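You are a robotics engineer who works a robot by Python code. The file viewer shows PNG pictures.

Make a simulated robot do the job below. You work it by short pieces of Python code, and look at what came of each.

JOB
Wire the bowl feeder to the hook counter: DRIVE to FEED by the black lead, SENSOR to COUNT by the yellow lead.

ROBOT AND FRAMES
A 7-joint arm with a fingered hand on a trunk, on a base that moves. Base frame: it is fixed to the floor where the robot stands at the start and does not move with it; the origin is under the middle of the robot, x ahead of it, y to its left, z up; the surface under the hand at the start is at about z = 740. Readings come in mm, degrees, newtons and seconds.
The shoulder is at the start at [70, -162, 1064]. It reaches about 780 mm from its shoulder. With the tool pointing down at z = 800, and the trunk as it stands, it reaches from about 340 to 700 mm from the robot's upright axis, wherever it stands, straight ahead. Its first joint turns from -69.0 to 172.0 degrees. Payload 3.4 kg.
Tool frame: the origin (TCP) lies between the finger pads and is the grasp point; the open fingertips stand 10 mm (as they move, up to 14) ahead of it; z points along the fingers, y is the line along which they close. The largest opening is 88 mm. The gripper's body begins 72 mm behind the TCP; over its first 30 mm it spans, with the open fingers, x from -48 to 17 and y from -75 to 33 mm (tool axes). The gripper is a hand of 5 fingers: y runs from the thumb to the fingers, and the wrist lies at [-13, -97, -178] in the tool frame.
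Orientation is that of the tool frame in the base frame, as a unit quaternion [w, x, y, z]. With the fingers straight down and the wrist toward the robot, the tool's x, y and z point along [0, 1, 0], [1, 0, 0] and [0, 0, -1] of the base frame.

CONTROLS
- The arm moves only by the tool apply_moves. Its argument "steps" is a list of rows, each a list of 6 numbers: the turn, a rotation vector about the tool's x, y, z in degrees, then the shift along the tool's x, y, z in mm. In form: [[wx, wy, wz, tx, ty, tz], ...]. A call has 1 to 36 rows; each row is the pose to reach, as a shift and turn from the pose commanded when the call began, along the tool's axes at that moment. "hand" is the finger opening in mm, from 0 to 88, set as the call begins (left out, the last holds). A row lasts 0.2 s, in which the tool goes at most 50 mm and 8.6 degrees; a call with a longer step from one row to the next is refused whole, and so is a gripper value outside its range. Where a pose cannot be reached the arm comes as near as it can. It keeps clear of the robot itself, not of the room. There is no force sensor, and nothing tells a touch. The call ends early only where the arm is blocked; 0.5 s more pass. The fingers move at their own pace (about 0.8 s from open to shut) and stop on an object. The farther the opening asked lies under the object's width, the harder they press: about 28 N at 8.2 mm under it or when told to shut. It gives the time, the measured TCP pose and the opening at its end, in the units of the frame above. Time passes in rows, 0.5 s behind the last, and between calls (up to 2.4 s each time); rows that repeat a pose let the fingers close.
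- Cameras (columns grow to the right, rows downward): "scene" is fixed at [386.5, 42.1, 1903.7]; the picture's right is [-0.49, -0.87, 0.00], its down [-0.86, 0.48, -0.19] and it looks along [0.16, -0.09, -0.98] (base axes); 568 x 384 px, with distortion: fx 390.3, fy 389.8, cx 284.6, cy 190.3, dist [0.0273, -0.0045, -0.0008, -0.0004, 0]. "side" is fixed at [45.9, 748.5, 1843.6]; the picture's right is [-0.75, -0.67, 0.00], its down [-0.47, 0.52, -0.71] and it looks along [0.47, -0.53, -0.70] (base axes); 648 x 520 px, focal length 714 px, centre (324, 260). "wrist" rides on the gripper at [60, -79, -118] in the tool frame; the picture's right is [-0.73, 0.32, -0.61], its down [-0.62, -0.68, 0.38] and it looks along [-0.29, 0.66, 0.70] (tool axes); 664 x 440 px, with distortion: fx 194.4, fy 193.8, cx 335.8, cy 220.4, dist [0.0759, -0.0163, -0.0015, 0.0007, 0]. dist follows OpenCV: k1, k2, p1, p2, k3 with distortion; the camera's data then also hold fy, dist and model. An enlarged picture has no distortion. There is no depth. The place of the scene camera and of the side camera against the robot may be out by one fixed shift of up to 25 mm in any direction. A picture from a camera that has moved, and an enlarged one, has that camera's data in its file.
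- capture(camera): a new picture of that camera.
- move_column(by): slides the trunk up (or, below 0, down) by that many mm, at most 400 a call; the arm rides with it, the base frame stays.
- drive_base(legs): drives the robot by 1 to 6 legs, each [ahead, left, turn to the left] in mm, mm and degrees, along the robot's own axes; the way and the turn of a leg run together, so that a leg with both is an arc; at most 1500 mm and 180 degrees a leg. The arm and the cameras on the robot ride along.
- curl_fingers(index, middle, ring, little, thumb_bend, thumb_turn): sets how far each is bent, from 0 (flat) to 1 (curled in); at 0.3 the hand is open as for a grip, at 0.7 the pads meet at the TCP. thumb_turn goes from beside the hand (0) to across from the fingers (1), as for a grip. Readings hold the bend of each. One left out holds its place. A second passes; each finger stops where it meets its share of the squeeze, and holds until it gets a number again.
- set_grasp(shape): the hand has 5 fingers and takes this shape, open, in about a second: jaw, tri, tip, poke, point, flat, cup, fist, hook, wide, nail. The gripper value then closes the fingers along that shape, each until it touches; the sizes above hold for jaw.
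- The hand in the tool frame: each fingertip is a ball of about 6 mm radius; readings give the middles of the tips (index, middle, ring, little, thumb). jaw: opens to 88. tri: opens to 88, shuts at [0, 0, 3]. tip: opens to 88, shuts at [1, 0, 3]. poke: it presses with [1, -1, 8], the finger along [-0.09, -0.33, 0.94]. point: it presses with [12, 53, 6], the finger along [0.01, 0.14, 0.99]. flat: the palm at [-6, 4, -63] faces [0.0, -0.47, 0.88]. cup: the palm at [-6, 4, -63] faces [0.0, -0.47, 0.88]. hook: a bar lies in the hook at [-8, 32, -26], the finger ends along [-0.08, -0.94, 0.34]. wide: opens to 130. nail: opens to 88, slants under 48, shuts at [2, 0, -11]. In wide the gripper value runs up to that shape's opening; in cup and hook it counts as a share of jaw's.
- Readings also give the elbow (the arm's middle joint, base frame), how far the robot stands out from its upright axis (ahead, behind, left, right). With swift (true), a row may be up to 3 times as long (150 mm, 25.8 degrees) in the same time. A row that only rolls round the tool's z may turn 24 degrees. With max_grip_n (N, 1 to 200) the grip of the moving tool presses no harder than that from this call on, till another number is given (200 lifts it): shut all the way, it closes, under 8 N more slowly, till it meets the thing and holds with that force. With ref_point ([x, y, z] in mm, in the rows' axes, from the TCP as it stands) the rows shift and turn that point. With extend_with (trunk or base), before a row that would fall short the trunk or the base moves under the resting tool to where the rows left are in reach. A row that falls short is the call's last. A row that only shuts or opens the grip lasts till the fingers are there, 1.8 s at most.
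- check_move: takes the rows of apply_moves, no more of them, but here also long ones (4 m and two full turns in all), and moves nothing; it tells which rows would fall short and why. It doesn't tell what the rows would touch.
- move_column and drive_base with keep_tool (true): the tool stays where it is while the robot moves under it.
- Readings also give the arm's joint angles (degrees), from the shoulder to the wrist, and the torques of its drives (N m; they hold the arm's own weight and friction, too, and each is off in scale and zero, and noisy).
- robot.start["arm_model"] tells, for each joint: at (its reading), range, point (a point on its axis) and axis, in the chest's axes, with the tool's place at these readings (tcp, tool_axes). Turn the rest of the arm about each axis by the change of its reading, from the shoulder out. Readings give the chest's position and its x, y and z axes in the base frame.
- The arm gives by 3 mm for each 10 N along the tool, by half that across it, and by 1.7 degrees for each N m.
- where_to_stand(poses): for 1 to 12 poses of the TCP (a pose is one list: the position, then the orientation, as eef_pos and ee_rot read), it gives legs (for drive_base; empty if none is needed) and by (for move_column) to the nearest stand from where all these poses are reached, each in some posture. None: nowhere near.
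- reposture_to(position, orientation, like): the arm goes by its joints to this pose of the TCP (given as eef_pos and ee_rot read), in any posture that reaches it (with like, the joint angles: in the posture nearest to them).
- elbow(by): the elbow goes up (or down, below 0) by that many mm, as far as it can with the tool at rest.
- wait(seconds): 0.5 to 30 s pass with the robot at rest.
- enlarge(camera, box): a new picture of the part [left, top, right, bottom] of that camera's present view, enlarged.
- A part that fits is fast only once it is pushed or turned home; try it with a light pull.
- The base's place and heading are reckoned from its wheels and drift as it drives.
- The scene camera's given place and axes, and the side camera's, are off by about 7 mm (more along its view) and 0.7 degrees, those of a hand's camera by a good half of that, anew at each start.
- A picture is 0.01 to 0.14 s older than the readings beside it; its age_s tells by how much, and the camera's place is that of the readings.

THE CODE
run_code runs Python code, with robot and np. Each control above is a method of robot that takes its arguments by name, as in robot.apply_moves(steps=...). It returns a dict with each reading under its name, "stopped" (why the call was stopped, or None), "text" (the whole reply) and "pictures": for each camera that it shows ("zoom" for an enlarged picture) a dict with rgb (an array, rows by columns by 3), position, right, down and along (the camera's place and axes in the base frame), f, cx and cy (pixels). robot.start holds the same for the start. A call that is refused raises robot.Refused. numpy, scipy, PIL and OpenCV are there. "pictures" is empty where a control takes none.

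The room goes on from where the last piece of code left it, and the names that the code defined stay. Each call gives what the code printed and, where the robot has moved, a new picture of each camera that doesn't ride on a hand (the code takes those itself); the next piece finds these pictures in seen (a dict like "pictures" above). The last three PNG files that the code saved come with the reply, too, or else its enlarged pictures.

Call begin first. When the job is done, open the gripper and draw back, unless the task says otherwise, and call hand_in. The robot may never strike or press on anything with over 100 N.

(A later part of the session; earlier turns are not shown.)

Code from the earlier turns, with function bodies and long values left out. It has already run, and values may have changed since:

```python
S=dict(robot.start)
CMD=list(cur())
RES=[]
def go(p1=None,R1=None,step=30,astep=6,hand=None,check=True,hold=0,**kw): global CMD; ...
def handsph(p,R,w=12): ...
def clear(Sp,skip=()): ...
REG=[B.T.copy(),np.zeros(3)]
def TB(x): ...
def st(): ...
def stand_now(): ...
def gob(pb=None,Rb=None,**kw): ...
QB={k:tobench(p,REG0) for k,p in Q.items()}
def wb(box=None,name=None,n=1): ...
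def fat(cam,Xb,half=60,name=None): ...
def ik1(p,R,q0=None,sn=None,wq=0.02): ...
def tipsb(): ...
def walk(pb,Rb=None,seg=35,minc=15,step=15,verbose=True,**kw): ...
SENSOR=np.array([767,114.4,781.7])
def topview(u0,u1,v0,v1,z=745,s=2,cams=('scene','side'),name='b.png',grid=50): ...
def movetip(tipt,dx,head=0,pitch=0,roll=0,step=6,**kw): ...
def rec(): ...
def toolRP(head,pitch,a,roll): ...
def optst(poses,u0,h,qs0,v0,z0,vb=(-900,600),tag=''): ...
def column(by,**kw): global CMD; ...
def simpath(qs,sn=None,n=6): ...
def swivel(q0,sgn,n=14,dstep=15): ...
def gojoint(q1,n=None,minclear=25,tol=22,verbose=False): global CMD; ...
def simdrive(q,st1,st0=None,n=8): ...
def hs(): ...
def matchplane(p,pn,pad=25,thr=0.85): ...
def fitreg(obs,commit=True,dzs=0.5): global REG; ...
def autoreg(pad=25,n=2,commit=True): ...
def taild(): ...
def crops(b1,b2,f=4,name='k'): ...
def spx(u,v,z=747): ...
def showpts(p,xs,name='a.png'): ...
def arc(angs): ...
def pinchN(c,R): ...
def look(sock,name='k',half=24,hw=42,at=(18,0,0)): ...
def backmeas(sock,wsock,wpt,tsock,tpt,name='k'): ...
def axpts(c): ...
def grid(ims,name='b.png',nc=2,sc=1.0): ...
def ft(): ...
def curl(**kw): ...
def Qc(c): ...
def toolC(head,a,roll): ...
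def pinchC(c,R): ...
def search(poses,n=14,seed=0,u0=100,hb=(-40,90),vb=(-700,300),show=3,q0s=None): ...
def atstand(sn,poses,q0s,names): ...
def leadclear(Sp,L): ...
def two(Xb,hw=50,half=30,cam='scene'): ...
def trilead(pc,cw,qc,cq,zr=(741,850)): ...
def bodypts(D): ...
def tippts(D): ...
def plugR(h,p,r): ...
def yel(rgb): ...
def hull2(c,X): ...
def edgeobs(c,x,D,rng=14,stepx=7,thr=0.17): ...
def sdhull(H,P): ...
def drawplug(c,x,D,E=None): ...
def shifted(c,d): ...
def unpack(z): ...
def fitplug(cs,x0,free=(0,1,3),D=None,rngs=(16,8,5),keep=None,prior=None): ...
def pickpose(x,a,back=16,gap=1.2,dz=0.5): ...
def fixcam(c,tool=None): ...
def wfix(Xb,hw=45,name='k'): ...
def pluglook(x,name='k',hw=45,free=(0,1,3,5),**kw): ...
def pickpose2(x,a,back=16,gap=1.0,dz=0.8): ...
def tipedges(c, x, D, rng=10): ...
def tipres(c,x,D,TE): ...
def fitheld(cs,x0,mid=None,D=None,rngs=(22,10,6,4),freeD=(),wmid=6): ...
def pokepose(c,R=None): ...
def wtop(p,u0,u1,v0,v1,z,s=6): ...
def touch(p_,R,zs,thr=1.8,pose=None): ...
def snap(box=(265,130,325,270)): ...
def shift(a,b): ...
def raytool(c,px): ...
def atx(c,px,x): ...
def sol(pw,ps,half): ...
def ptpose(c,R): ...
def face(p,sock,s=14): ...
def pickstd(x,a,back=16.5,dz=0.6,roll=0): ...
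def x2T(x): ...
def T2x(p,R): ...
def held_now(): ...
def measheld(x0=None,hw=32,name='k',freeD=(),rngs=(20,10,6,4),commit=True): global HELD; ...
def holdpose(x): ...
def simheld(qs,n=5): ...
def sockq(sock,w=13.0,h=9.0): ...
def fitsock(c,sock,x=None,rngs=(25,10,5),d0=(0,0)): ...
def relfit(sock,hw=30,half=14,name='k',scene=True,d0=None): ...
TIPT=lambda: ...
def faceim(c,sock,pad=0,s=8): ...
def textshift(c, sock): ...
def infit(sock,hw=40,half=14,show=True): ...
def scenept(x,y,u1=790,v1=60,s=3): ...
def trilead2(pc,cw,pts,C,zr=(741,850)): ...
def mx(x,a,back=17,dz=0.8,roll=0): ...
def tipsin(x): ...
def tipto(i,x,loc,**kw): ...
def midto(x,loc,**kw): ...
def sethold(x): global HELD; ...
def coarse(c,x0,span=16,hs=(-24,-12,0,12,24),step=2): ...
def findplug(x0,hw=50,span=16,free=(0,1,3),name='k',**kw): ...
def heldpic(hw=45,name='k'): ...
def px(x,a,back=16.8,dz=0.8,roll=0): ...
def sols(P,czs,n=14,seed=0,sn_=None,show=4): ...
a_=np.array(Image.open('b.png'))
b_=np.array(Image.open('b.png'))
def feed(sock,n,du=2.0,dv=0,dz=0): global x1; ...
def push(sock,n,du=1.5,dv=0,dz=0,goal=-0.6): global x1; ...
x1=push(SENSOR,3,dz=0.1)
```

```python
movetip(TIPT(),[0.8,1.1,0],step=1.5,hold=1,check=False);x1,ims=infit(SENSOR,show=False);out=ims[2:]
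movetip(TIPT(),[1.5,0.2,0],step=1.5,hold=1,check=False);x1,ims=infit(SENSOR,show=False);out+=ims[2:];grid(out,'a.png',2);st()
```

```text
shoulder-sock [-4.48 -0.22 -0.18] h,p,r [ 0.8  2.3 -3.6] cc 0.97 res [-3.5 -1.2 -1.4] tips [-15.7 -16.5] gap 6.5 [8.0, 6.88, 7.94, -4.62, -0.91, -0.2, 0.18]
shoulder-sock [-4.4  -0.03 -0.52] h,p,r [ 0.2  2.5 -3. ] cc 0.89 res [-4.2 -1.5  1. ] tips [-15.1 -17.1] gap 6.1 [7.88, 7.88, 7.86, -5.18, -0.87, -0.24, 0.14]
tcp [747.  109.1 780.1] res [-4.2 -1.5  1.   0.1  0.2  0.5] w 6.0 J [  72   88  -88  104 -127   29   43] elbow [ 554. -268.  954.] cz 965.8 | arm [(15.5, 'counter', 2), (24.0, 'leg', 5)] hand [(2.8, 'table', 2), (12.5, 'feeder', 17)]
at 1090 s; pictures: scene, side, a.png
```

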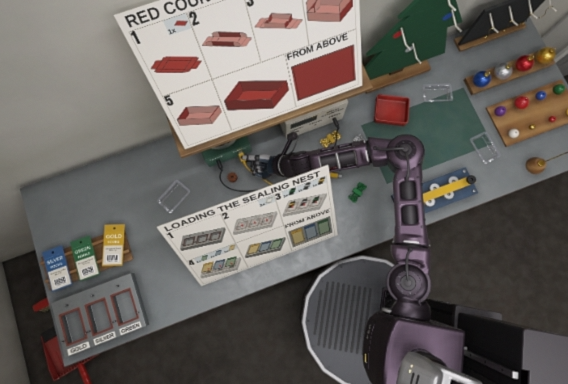

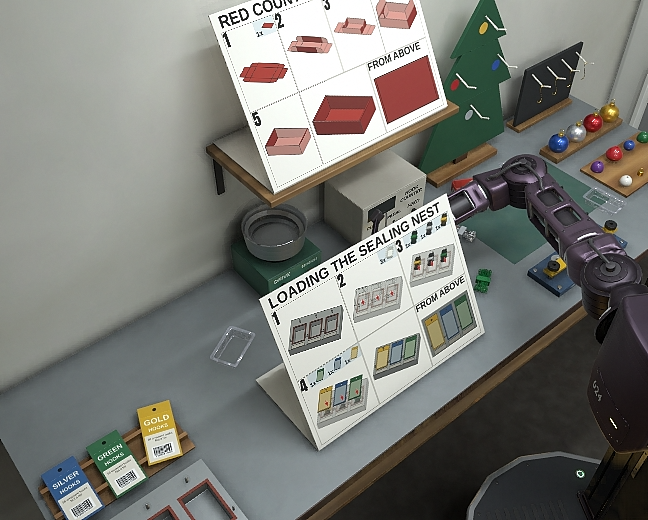

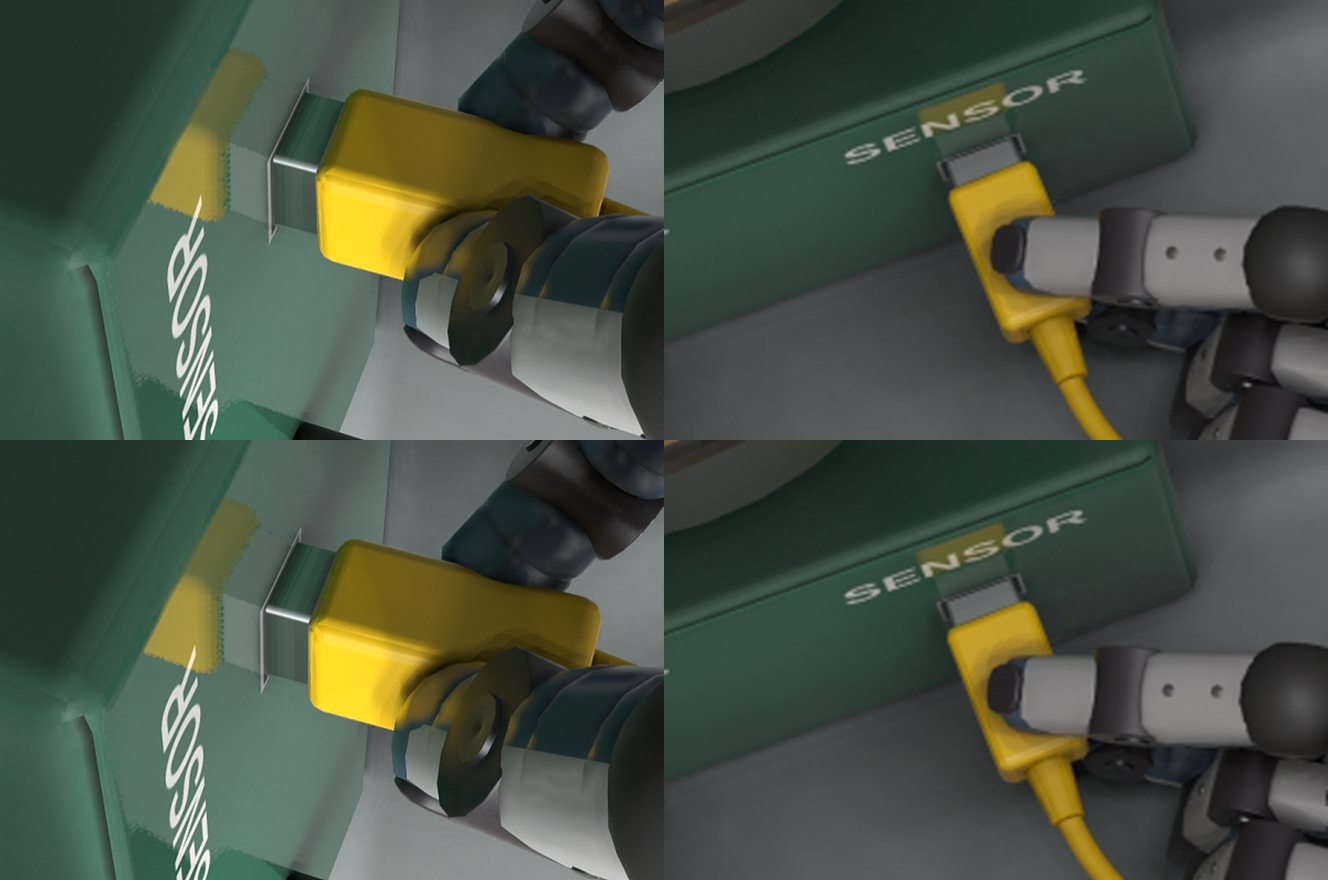

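```python
movetip(TIPT(),[0.3,0,1.3],step=1.5,hold=1,check=False);x1,ims=infit(SENSOR,show=False);out=ims[2:]
movetip(TIPT(),[1.2,0,0.3],step=1.5,hold=1,check=False);x1,ims=infit(SENSOR,show=False);out+=ims[2:];grid(out,'a.png',2);st()
```

```text
shoulder-sock [-4.29 -0.16 -0.13] h,p,r [-0.1  1.8 -4.5] cc 0.95 res [-3.9 -1.9 -1.3] tips [-13.5 -16.5] gap 6.5 [9.1, 8.3, 8.52, -4.81, -0.95, -0.29, 0.1]
shoulder-sock [-1.79 -0.11 -0.09] h,p,r [-0.7  1.3 -5.2] cc 0.88 res [-2.  -2.3 -0.9] tips [-13.4 -16.6] gap 6.5 [9.25, 6.69, 7.7, -4.29, -0.91, -0.43, 0.1]
tcp [750.8 108.6 779.8] res [-2.  -2.3 -0.9 -0.   0.3  0.3] w 6.3 J [  72   88  -88  104 -126   29   42] elbow [ 555. -267.  954.] cz 965.8 | arm [(12.7, 'counter', 2), (26.4, 'leg', 5)] hand [(3.8, 'table', 2), (9.5, 'feeder', 17)]
at 1091 s; pictures: scene, side, a.png
```

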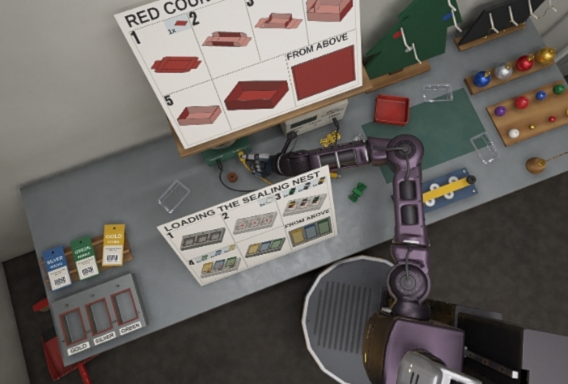

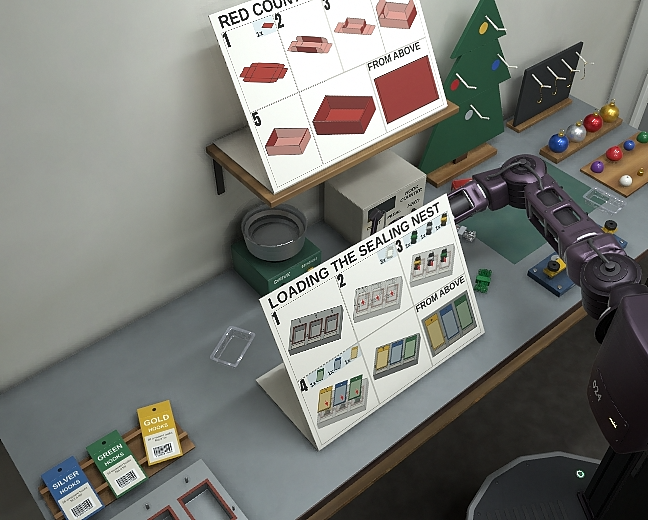

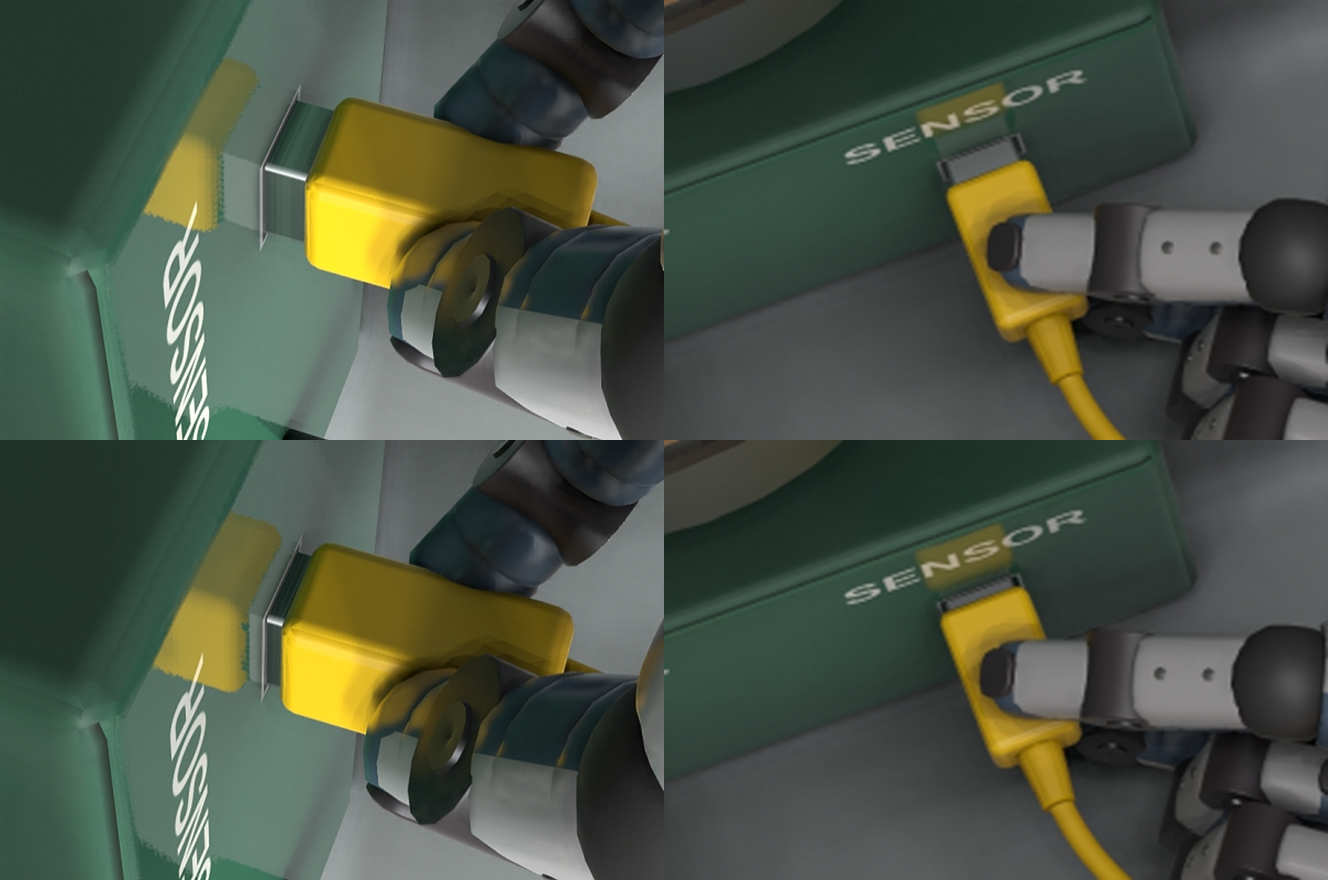

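```python
movetip(TIPT(),[1.5,0,0.2],step=1.5,hold=1,check=False);x1,ims=infit(SENSOR,show=False);out=ims[2:]
movetip(TIPT(),[1.3,0,0],step=1.5,hold=1,check=False);x1,ims=infit(SENSOR,show=False);out+=ims[2:];grid(out,'a.png',2);st()
```

```text
shoulder-sock [ 3.2   4.66 -3.03] h,p,r [ 1.  -0.2 -0.5] cc 0.85 res [-4.1 -1.4 -1.9] tips [-17.2 -20.8] gap 6.5 [8.88, 6.74, 7.94, -4.07, -0.87, -0.5, 0.08]
shoulder-sock [  3.06 -12.16   7.89] h,p,r [ -0.7   0.8 -16.9] cc 0.79 res [-4.1 -0.9 -1.6] tips [-16.6 -20. ] gap 6.5 [9.11, 7.18, 8.14, -4.34, -0.95, -0.63, 0.06]
tcp [751.4 109.7 779.3] res [-4.1 -0.9 -1.6  0.1  0.2  0.5] w 6.3 J [  72   88  -88  103 -125   29   41] elbow [ 555. -267.  954.] cz 965.8 | arm [(11.0, 'counter', 2), (27.8, 'leg', 5)] hand [(4.1, 'table', 2), (7.6, 'feeder', 17)]
at 1092 s; pictures: scene, side, a.png
```

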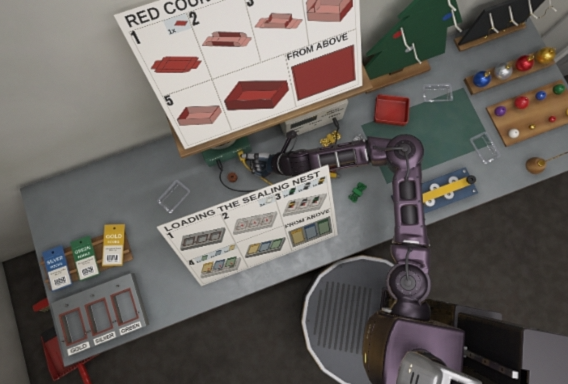

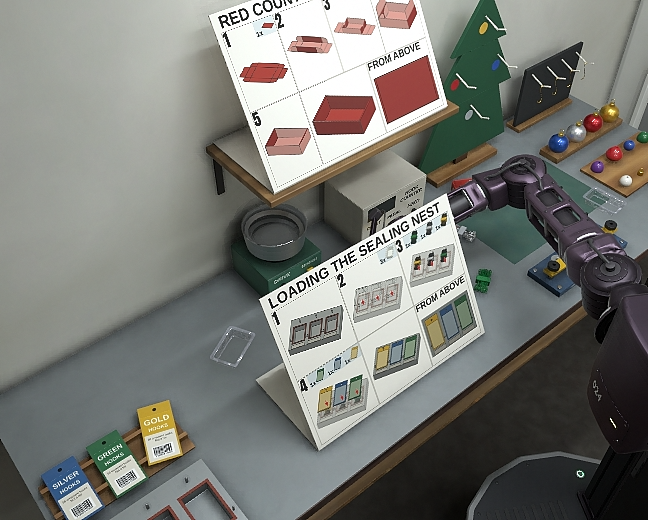

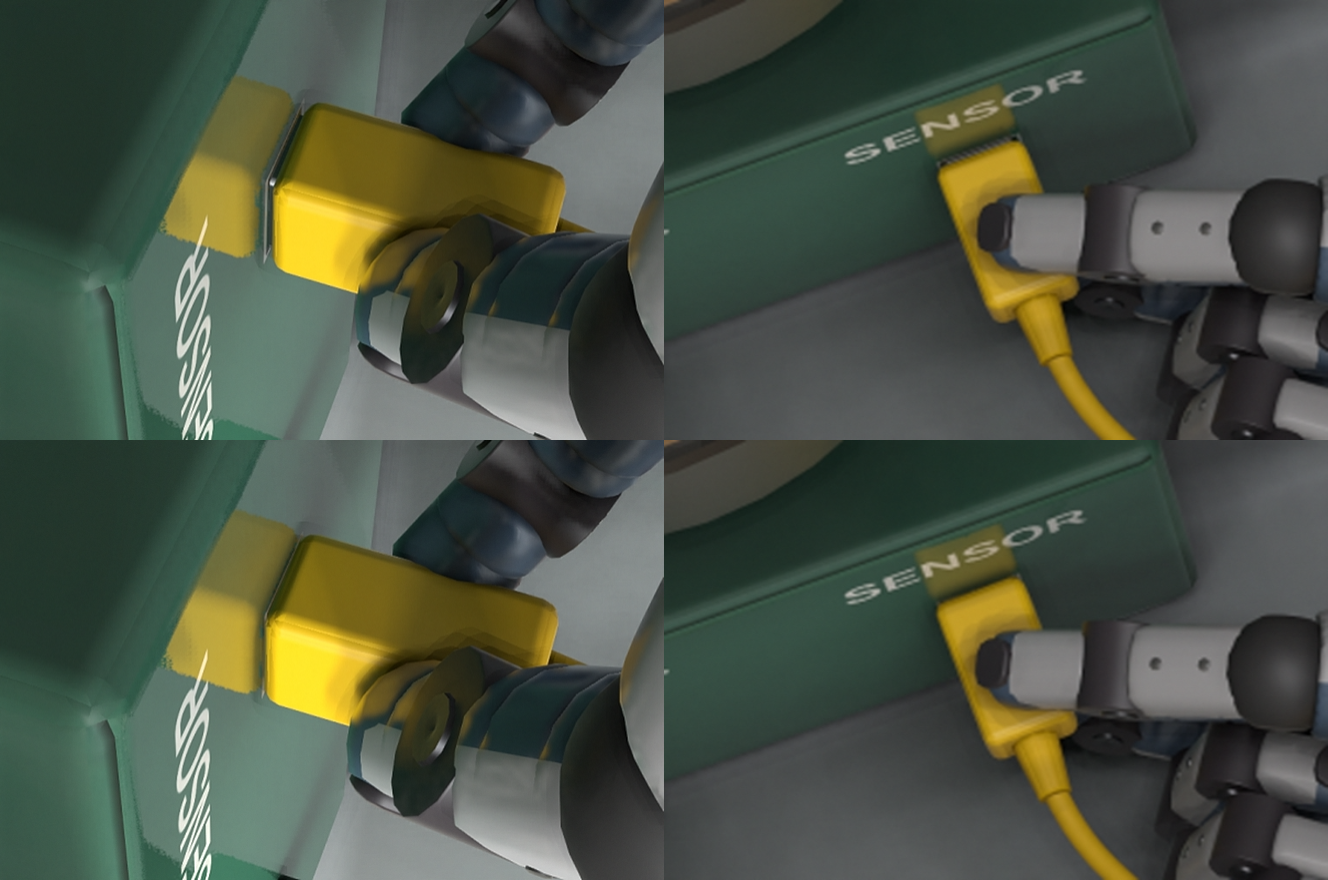

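```python
ims=[wfix(np.array(SENSOR)+[-2,-3,2],18,'k')['rgb']]
movetip(TIPT(),[1.3,0,0],step=1.5,hold=2,check=False);ims.append(wfix(np.array(SENSOR)+[-2,-3,2],18,'k')['rgb']);print(np.round(RES[-1][:3],1),S['joint torques'])
grid(ims,'a.png',1);st()
```

```text
[-5.5 -1.6 -1.7] [9.22, 7.85, 8.45, -5.36, -1.09, -0.51, 0.12]
tcp [751.4 108.8 779.2] res [-5.5 -1.6 -1.7  0.   0.3  0.5] w 6.4 J [  72   88  -88  103 -124   29   40] elbow [ 554. -267.  954.] cz 965.8 | arm [(10.0, 'counter', 2), (28.8, 'leg', 5)] hand [(4.2, 'table', 2), (6.8, 'feeder', 17)]
at 1093 s; pictures: scene, side, a.png
```

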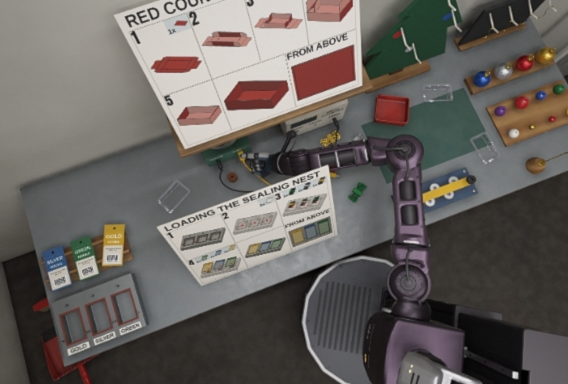

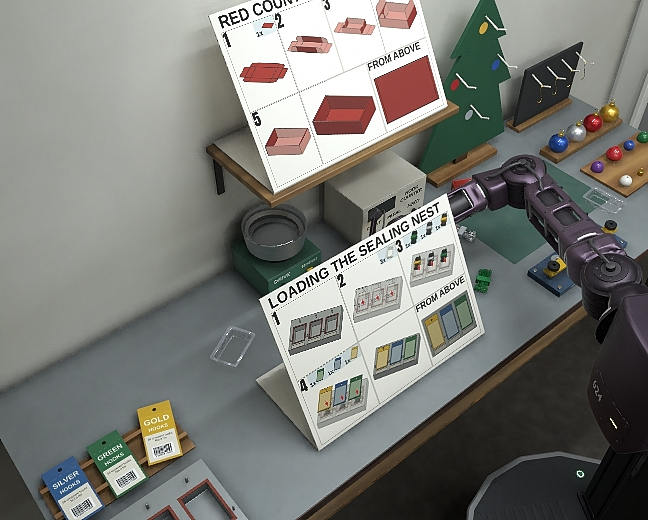

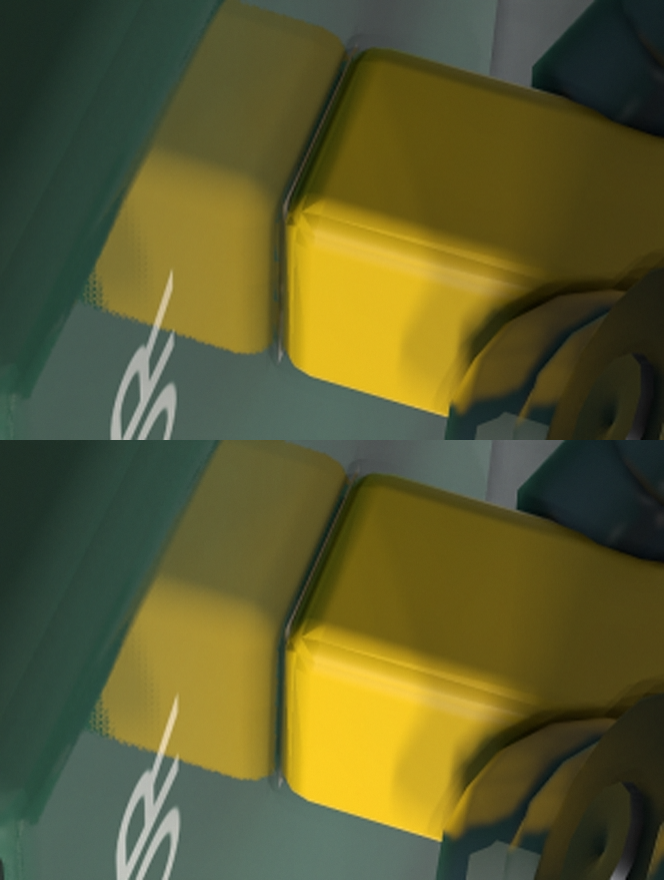

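```python
movetip(TIPT(),[-6.5,-1.2,-0.8],step=2,hold=1,check=False);print(np.round(RES[-1][:3],1),S['joint torques']);ims=[wfix(np.array(SENSOR)+[-2,-3,2],18,'k')['rgb']]
movetip(TIPT(),[-2.5,0,0],step=1.5,hold=2,check=False);print(np.round(RES[-1][:3],1),S['joint torques']);ims.append(wfix(np.array(SENSOR)+[-2,-3,2],18,'k')['rgb'])
grid(ims,'a.png',1);st()
```

```text
[-0.5 -0.3 -1.6] [5.95, 5.08, 6.06, -1.34, -0.36, -0.39, 0.0]
[ 1.9 -0.5 -1.6] [5.88, 3.53, 5.81, 0.59, -0.05, -0.78, -0.04]
tcp [749.5 109.7 778.5] res [ 1.9 -0.5 -1.6  0.  -0.   0.2] w 6.3 J [  72   88  -88  105 -128   30   44] elbow [ 556. -269.  952.] cz 964.5 | arm [(14.7, 'counter', 2), (24.5, 'leg', 5)] hand [(2.9, 'table', 2), (10.5, 'feeder', 17)]
at 1095 s; pictures: scene, side, a.png
```

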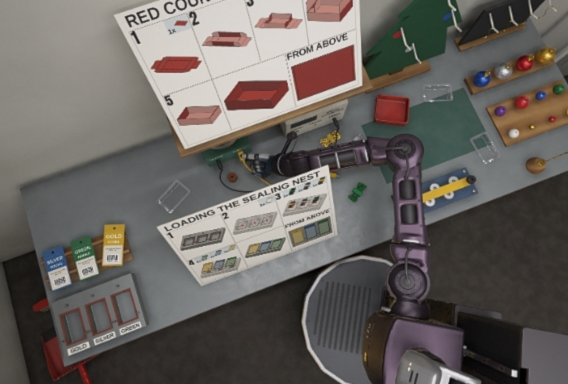

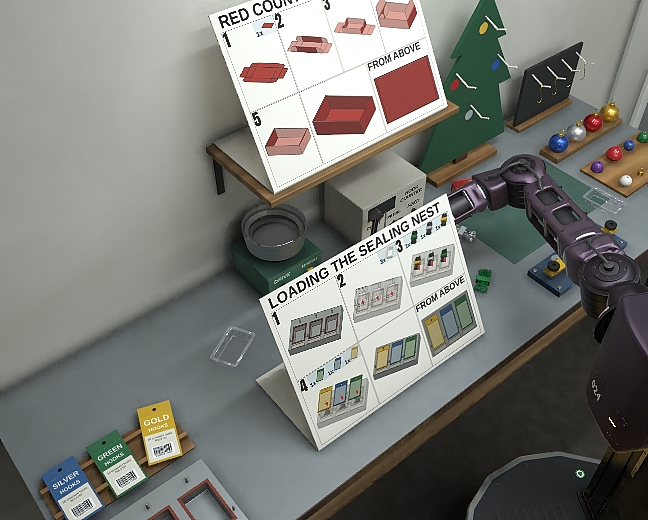

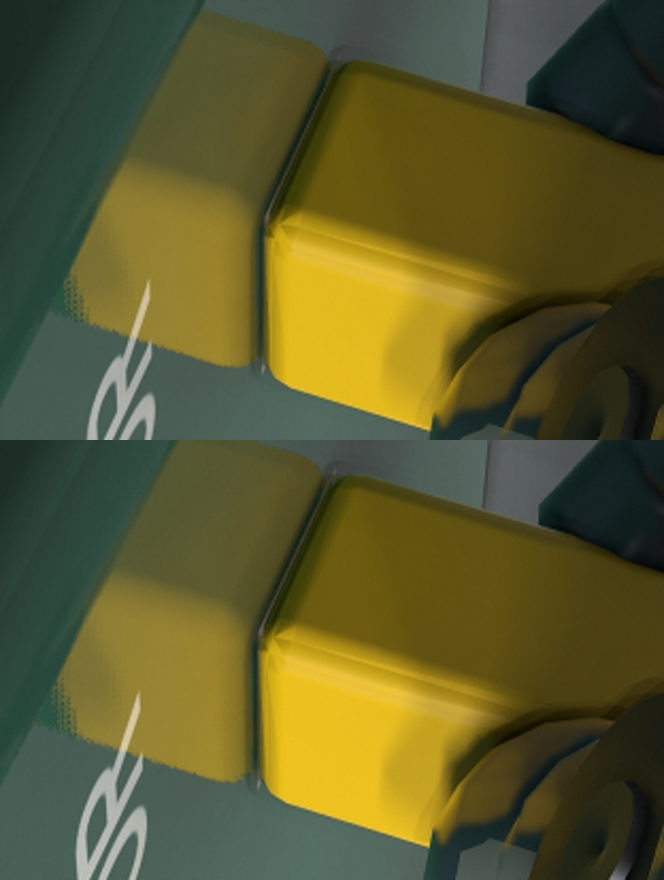

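```python
movetip(TIPT(),[4.5,0.3,0],step=2,hold=1,check=False);movetip(TIPT(),[-2.3,-0.3,0],step=2,hold=1,check=False)
go(hand=17,hold=4,check=False);print(np.round(tipsb()[[0,4]],1))
R0=REG[0]@CMD[1];p0=TB(CMD[0])
gob(p0+[-4,-18,0],R0,step=4);ims=[wfix(np.array(SENSOR)+[-10,0,0],35,'k')['rgb']]
walk(p0+[-10,-36,20],R0,step=6,minc=8);ims+=[wfix(np.array(SENSOR)+[-10,0,0],30,'k')['rgb'],fat('scene',np.array(SENSOR)+[-14,0,0],14,'kt')['rgb']];grid(ims,'a.png',2)
```

```text
[[751.7 111.7 765.8]
 [753.  112.3 795.4]]
tcp [739.1  73.7 801.7] res [-0.7 -0.1  1.6  0.1 -0.1  0.2] w 16.1 J [  72   95  -86  110 -123   30   39] elbow [ 536. -302.  968.] cz 965.9 | arm [(30.7, 'counter', 2), (32.6, 'sign', 6)] hand [(21.6, 'feeder', 17), (22.8, 'table', 2)]
at 1101 s; pictures: scene, side, a.png
```

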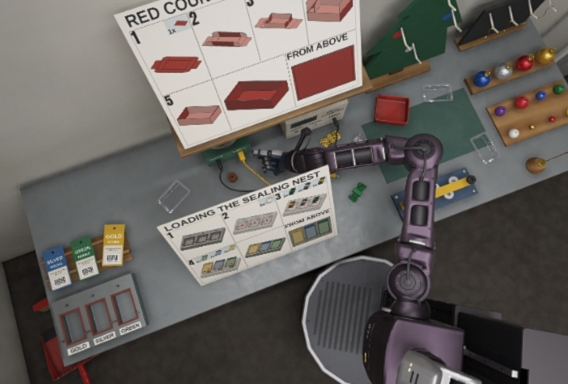

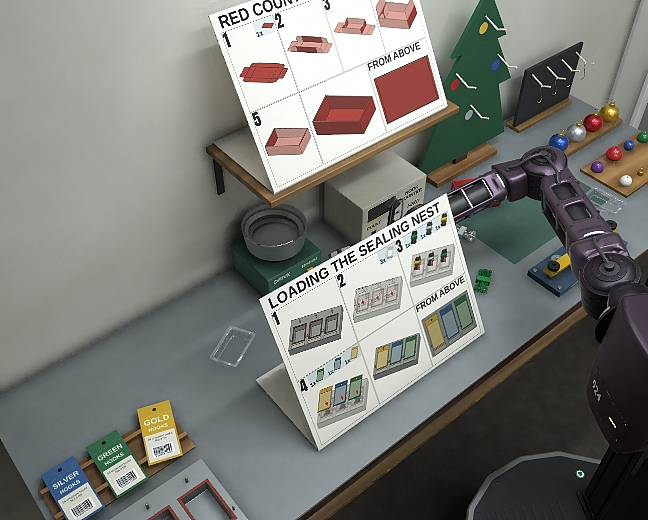

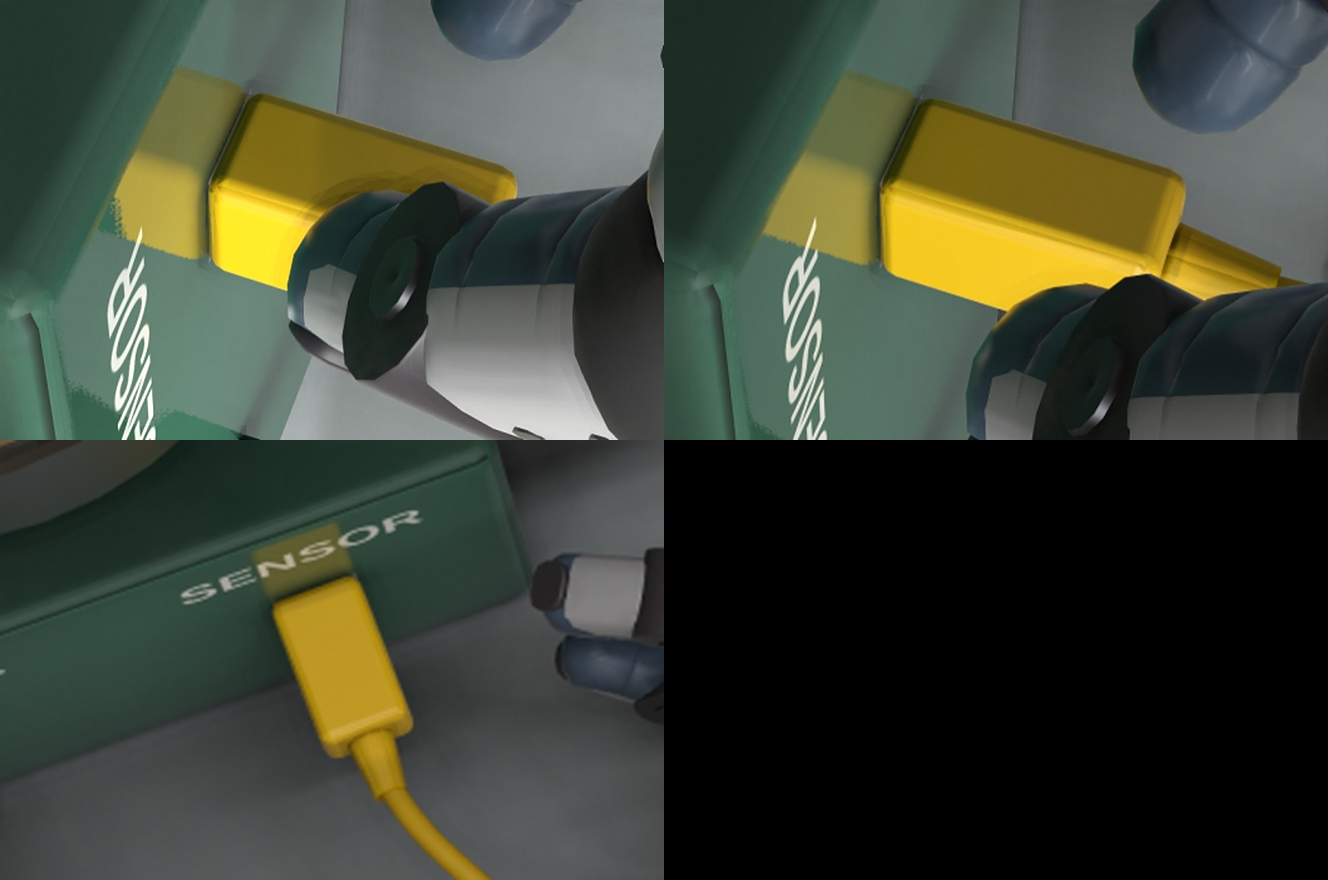

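```python
walk(*px([735,30,840,12],35,roll=85),step=10,minc=12)
walk(*px([720,-50,860,22],35,roll=75),step=10,minc=15)
walk(*px([690,-140,870,35],35,roll=60),step=10,minc=15)
wb(None,'w',1);a_=QB['w']['rgb'];b_=wfix([600,-100,748],90,'k')['rgb'];grid([a_,b_],'a.png',1);topview(520,780,-300,230,750,2.0,['scene'])
```

```text
tcp [717.9  23.4 839.8] res [ 0.8 -0.6 -1.1 -0.1  0.   0.2] w 16.1 J [ 73 106 -78 112 -89  38  -2] elbow [ 505. -347.  984.] cz 961.4 | arm [(31.4, 'sign', 5), (67.9, 'counter', 2)] hand [(54.8, 'counter', 3), (61.2, 'leg', 13)]
tcp [704.6 -59.1 860. ] res [ 1.2 -0.2 -1.3  0.2  0.  -0.5] w 16.1 J [ 80 117 -79 110 -74  53 -31] elbow [ 461. -388.  994.] cz 969.9 | arm [(40.8, 'shelf', 4), (57.9, 'sign2', 4)] hand [(56.0, 'counter', 0), (89.2, 'gold', 2)]
tcp [ 685.5 -122.5  867.5] res [ 0.3 -1.2 -0.7 -0.2  0.1  0.1] w 16.1 J [ 80 125 -76 110 -71  63 -49] elbow [ 427. -410. 1003.] cz 969.4 | arm [(15.7, 'shelf', 4), (38.7, 'sign2', 4)] hand [(68.0, 'counter', 4), (94.7, 'gold', 5)]
Traceback (most recent call last):
  File "code301", line 3, in <module>
    walk(*px([690,-140,870,35],35,roll=60),step=10,minc=15)
    ~~~~^^^^^^^^^^^^^^^^^^^^^^^^^^^^^^^^^^^^^^^^^^^^^^^^^^^
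  File "code36", line 12, in walk
    if c[0]<minc: st();raise RuntimeError('next step too near %s'%(c,))
                       ^^^^^^^^^^^^^^^^^^^^^^^^^^^^^^^^^^^^^^^^^^^^^^^^
RuntimeError: next step too near (12.5, 'shelf', 4)
at 1109 s; pictures: scene, side
```

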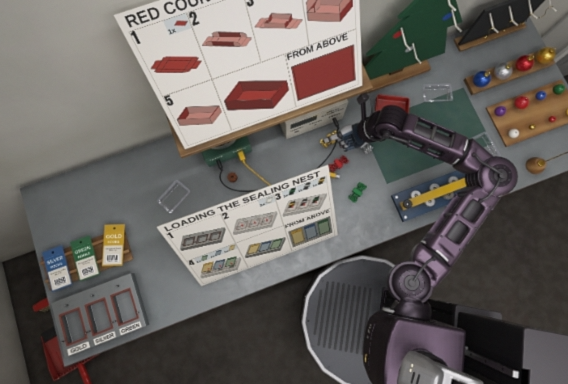

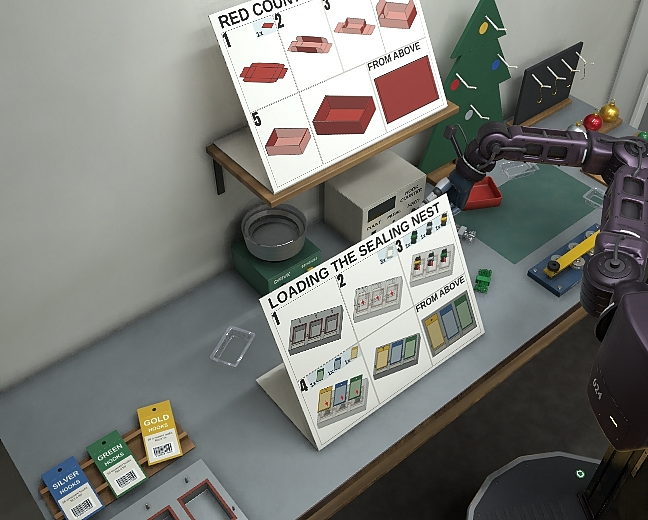

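```python
walk(TB(CMD[0])+[-25,-30,-15],step=8,minc=14)
wb(None,'w',1);a_=QB['w']['rgb'];b_=wfix([600,-100,748],90,'k')['rgb'];grid([a_,b_],'a.png',1);topview(520,780,-300,230,750,2.0,['scene'])
```

```text
tcp [ 660.8 -153.4  852.7] res [ 0.4 -1.8 -0.3  0.   0.1 -0. ] w 16.1 J [ 83 132 -81 114 -71  62 -53] elbow [ 391. -429.  996.] cz 969.9 | arm [(45.3, 'shelf', 2), (71.1, 'sign2', 2)] hand [(78.4, 'red', 5), (85.4, 'table', 5)]
at 1112 s; pictures: scene, side, a.png, b.png
```

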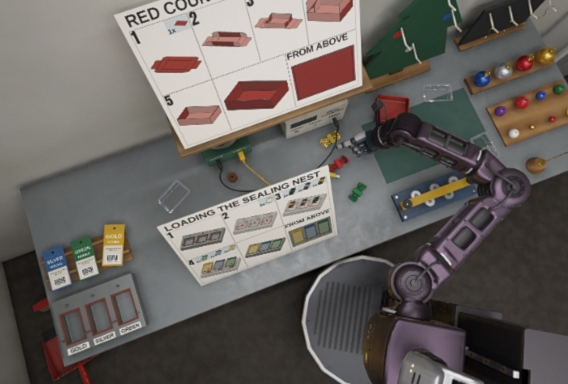

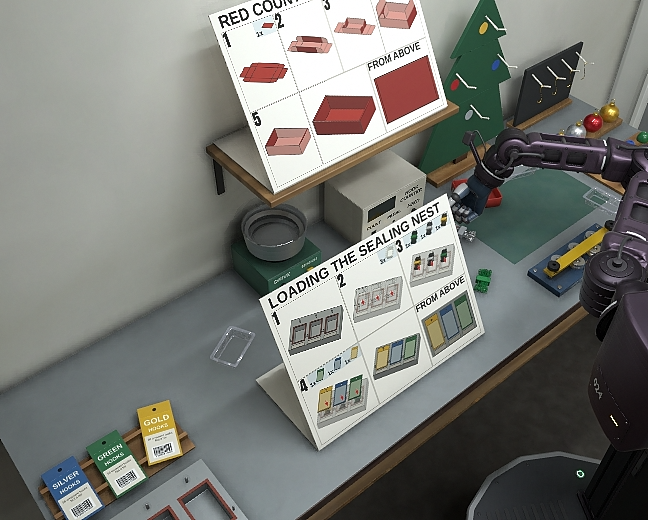

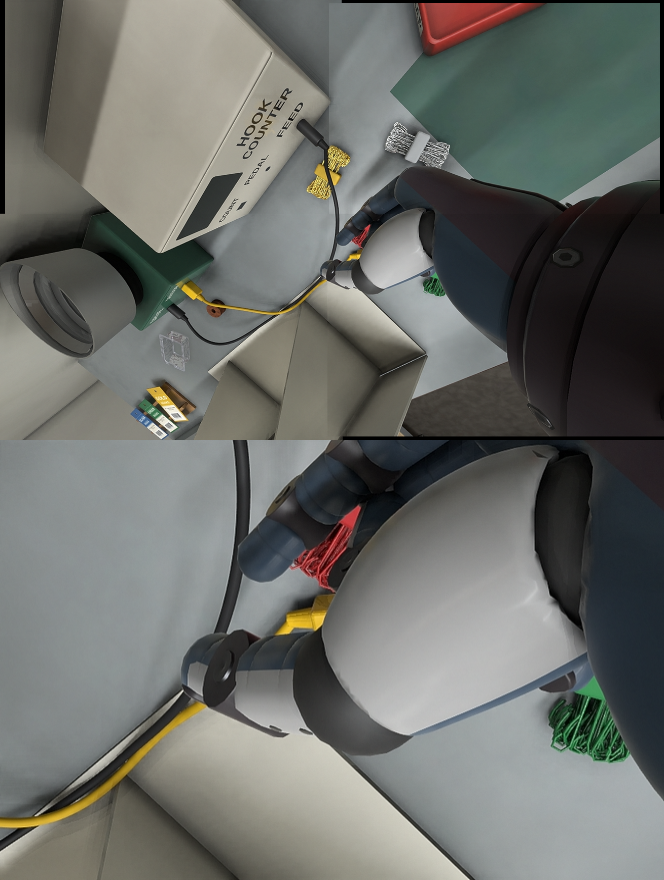

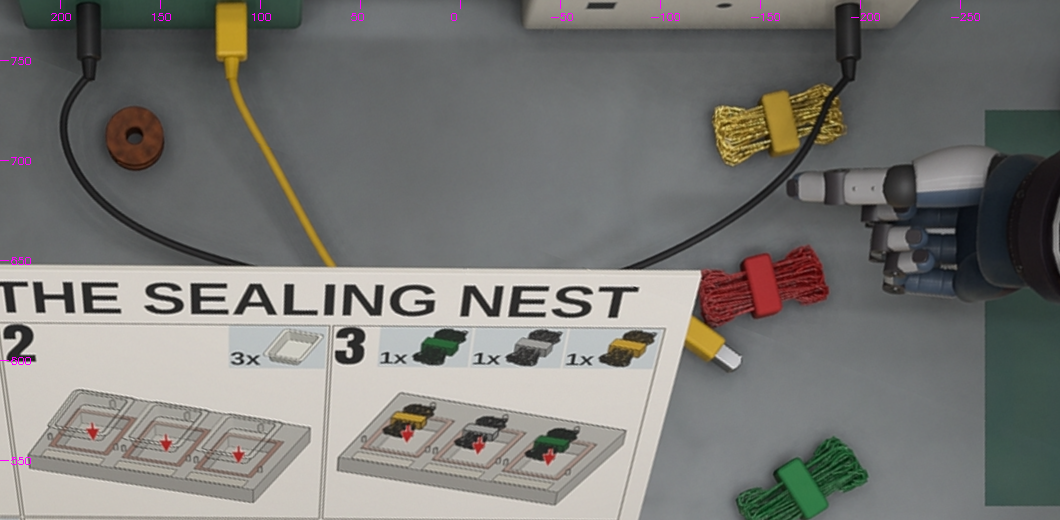

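```python
walk(TB(CMD[0])+[-40,-35,-10],step=10,minc=14)
c_=fat('scene',[607,-125,748],14,'t2')['rgb']
y1,im1=findplug([605,-128,747,-130,0,180],hw=40,span=8,hs=(-12,0,12));y2,im2=findplug([605,-128,748.6,-130,0,90],hw=40,span=8,hs=(-12,0,12))
b_=wfix([625,-70,748],110,'k')['rgb'];grid([c_,b_,im1,im2],'a.png',2)
```

```text
tcp [ 619.6 -186.4  843.3] res [-0.6  0.9  0.4  0.   0.1 -0. ] w 16.1 J [ 85 142 -84 120 -69  62 -58] elbow [ 338. -447.  991.] cz 969.9 | arm [(83.7, 'shelf', 2), (113.1, 'sign2', 2)] hand [(72.5, 'silver', 5), (74.9, 'red', 5)]
score 0.61 plug [ 606.4 -127.8  747.  -120.6    0.   180. ] tips [  45.1  -45.9  -82.3   37.5  -34.4 -108.6]
score 0.68 plug [ 605.3 -128.9  748.6 -126.     0.    90. ] tips [ 39.1  80.7 -50.2  32.6 107.  -38. ]
at 1114 s; pictures: scene, side, a.png
```

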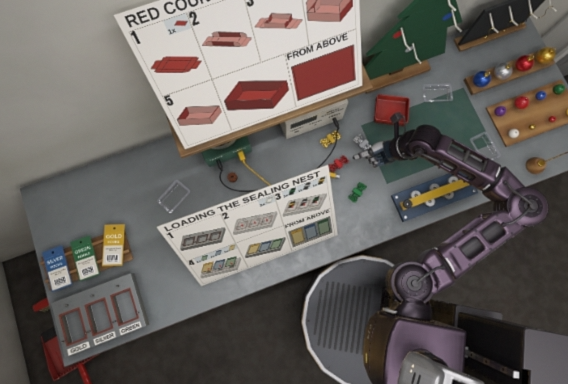

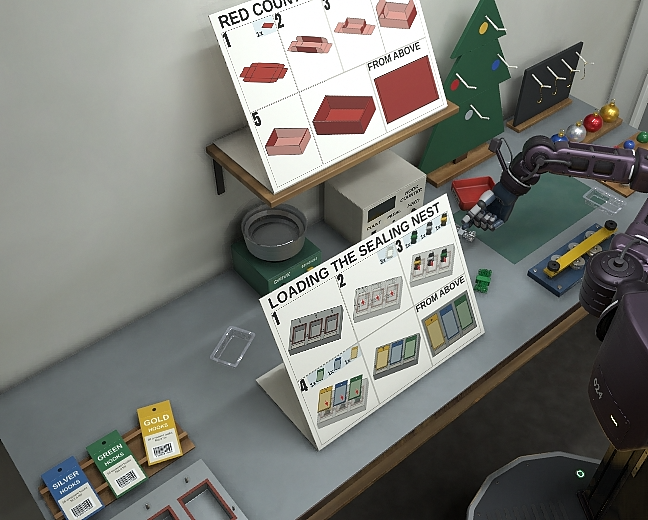

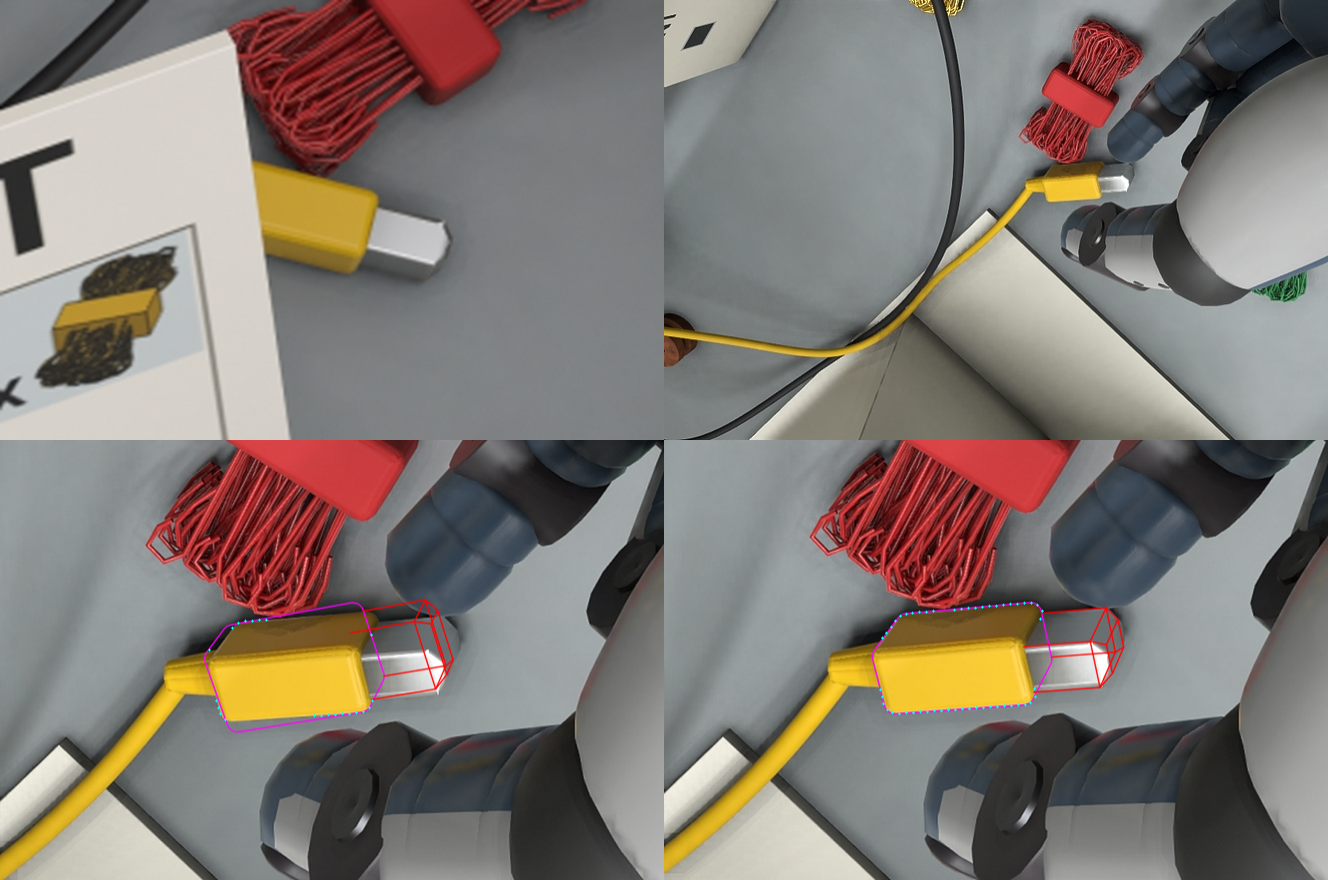

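```python
xA=y2.copy();sn=stand_now()
Pp=px([592,-120,748.6,-126],5,back=17);print(clear(handsph(*Pp,24))[:4]);sols(Pp,[1000,1120,1240],n=10,show=3)
Pp=px([592,-120,748.6,-126],15,back=17);print('a15',clear(handsph(*Pp,24))[:4]);sols(Pp,[1120],n=10,show=3)
```

```text
[(1.0, 'table', 17), (1.3, 'red', 17), (18.9, 'foot', 0), (43.9, 'green', 0)]
1000 cost 4.8 [ -9 111 -38  90 -19  67  57] sum 37 el [ 538. -262. 1092.] [(37.7, 'counter', 5)]
1000 cost 7.9 [   5  106  -43   90  151  -71 -116] sum 35 el [ 534. -284. 1070.] [(37.8, 'counter', 5)]
1000 cost 38.5 [ -44  135  -43   91 -154  -69 -161] sum -314 el [ 546. -126. 1133.] [(30.5, 'shelf', 9)]
1120 cost 3.9 [  34   87  -75   78  140  -67 -118] sum 22 el [ 546. -274. 1090.] [(37.5, 'counter', 5)]
1120 cost 4.4 [ 38  87 -79  78 -39  67  62] sum 22 el [ 546. -274. 1091.] [(37.6, 'counter', 5)]
1120 cost 52.6 [-61  98   8  79 -25  61  53] sum 27 el [ 557. -251. 1119.] [(31.4, 'shelf', 10)]
1240 cost 4.7 [  24   67  -70   51  140  -68 -131] sum 9 el [ 537. -224. 1111.] [(37.7, 'counter', 5)]
1240 cost 5.0 [ 24  67 -70  51 -40  68  49] sum 9 el [ 537. -224. 1111.] [(37.8, 'counter', 5)]
1240 cost 315.5 [  58   59 -147   44 -164  -68 -155] sum -319 el [ 555. -158. 1127.] [(27.1, 'counter', 5)]
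a15 [(1.0, 'table', 17), (1.2, 'red', 17), (18.8, 'foot', 0), (33.8, 'counter', 26)]
1120 cost 51.8 [  64   82 -106   71  140  -74 -112] sum 28 el [ 557. -246. 1083.] [(21.5, 'counter', 5)]
1120 cost 52.2 [  64   82 -106   72  -40   74   68] sum 28 el [ 557. -246. 1083.] [(21.6, 'counter', 5)]
1120 cost 380.6 [-66 109   3  77 -14  62  52] sum 38 el [ 570. -203. 1136.] [(17.0, 'shelf', 10)]
at 1114 s; pictures: none, as the robot has not moved
```

```python
s4=[*sn[:3],1120];q=np.array([38,87,-79,78,-39,67,62.])
for x,r,a in [([592,-120,790,-126],0,5),([625,-125,815,-100],15,5),([670,-110,825,-60],35,5),([715,-75,835,-25],65,5),([745,-40,838,-5],85,5),([760,-22,838,0],90,5),([760,-22,838,0],90,20),([760,-22,838,0],90,35),([748,-65,790,0],90,35),([767,-65.2,781.7,0],90,35)]:
    P=px(x,a,back=17,dz=0,roll=r);q,t=ik1(*P,q0=q,sn=s4,wq=.03);print(x,r,a,t[:240],clear(handsph(*P,6))[:1])
print()
qh,t=ik1(*px([590,-200,860,-126],5,back=17),q0=np.array([38,100,-79,90,-39,60,62.]),sn=s4,wq=.05);print(t)
```

```text
[592, -120, 790, -126] 0 5 q [ 101   93 -134   84  -45   72   69] err 1.0 elbow [ 536. -296. 1102.] wrist [ 702. -147.  964.] arm [(28.4, 'shelf', 8), (48.2, 'sign2', 8)] hand [(36.7, 'red', 17), (41.3, 'table', 17)] [(38.3, 'red', 17)]
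[625, -125, 815, -100] 15 5 q [  89   92 -112   93  -69   80   67] err 3.0 elbow [ 541. -288. 1110.] wrist [ 684.  -92. 1009.] arm [(5.4, 'shelf', 5), (26.1, 'sign2', 5)] hand [(55.0, 'sign', 10), (58.3, 'red', 0)] [(45.5, 'sign', 26)]
[670, -110, 825, -60] 35 5 q [ -6 104 -28 106 -82  60  43] err 2.3 elbow [ 543. -270. 1181.] wrist [ 641.  -80. 1029.] arm [(6.8, 'sign', 5), (25.4, 'shelf', 5)] hand [(44.4, 'sign', 24), (67.3, 'red', 0)] [(5.0, 'sign', 26)]
[715, -75, 835, -25] 65 5 q [  3 111 -55 109 -91  11  11] err 0.0 elbow [ 527. -285. 1212.] wrist [ 627. -159. 1004.] arm [(47.6, 'sign', 5), (49.1, 'shelf', 5)] hand [(70.2, 'red', 5), (71.2, 'gold', 2)] [(49.2, 'shelf', 29)]
[745, -40, 838, -5] 85 5 q [  -5  102  -52   87 -153  -28   55] err 0.9 elbow [ 541. -282. 1162.] wrist [ 685. -200.  957.] arm [(27.2, 'shelf', 8), (45.8, 'counter', 0)] hand [(63.0, 'table', 5), (65.4, 'gold', 7)] [(32.6, 'counter', 17)]
[760, -22, 838, 0] 90 5 q [ -24   97  -31   77 -157  -37   57] err 1.6 elbow [ 548. -272. 1134.] wrist [ 712. -197.  942.] arm [(20.5, 'counter', 0), (20.6, 'shelf', 9)] hand [(60.8, 'table', 5), (66.7, 'gold', 4)] [(12.2, 'counter', 21)]
[760, -22, 838, 0] 90 20 q [   7   98  -59   90 -139  -19   47] err 0.0 elbow [ 539. -290. 1143.] wrist [ 671. -183.  944.] arm [(43.0, 'counter', 2), (43.6, 'shelf', 9)] hand [(61.2, 'table', 5), (67.7, 'gold', 4)] [(19.5, 'counter', 17)]
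[760, -22, 838, 0] 90 35 q [-20 105 -40 102 -66 -22 -10] err 0.0 elbow [ 549. -263. 1170.] wrist [ 632. -159.  944.] arm [(56.0, 'counter', 2), (58.7, 'shelf', 9)] hand [(61.2, 'table', 5), (70.9, 'gold', 4)] [(19.3, 'counter', 17)]
[748, -65, 790, 0] 90 35 q [-23  99 -45  97 -76 -28  -4] err 0.2 elbow [ 547. -276. 1137.] wrist [ 620. -202.  896.] arm [(37.4, 'counter', 2), (65.2, 'red', 0)] hand [(10.2, 'gold', 4), (13.2, 'table', 5)] [(10.1, 'gold', 4)]
[767, -65.2, 781.7, 0] 90 35 q [-22  95 -42  91 -84 -24   2] err 0.6 elbow [ 544. -282. 1119.] wrist [ 638. -202.  887.] arm [(17.8, 'counter', 2), (56.9, 'red', 0)] hand [(1.9, 'gold', 4), (5.0, 'table', 5)] [(1.8, 'gold', 4)]

q [ 50 108 -85  89 -38  78  60] err 3.7 elbow [ 500. -342. 1167.] wrist [ 696. -230. 1034.] arm [(-21.7, 'shelf', 5), (6.7, 'sign2', 5)] hand [(82.4, 'sign', 13), (92.2, 'shelf', 24)]
at 1114 s; pictures: none, as the robot has not moved
```

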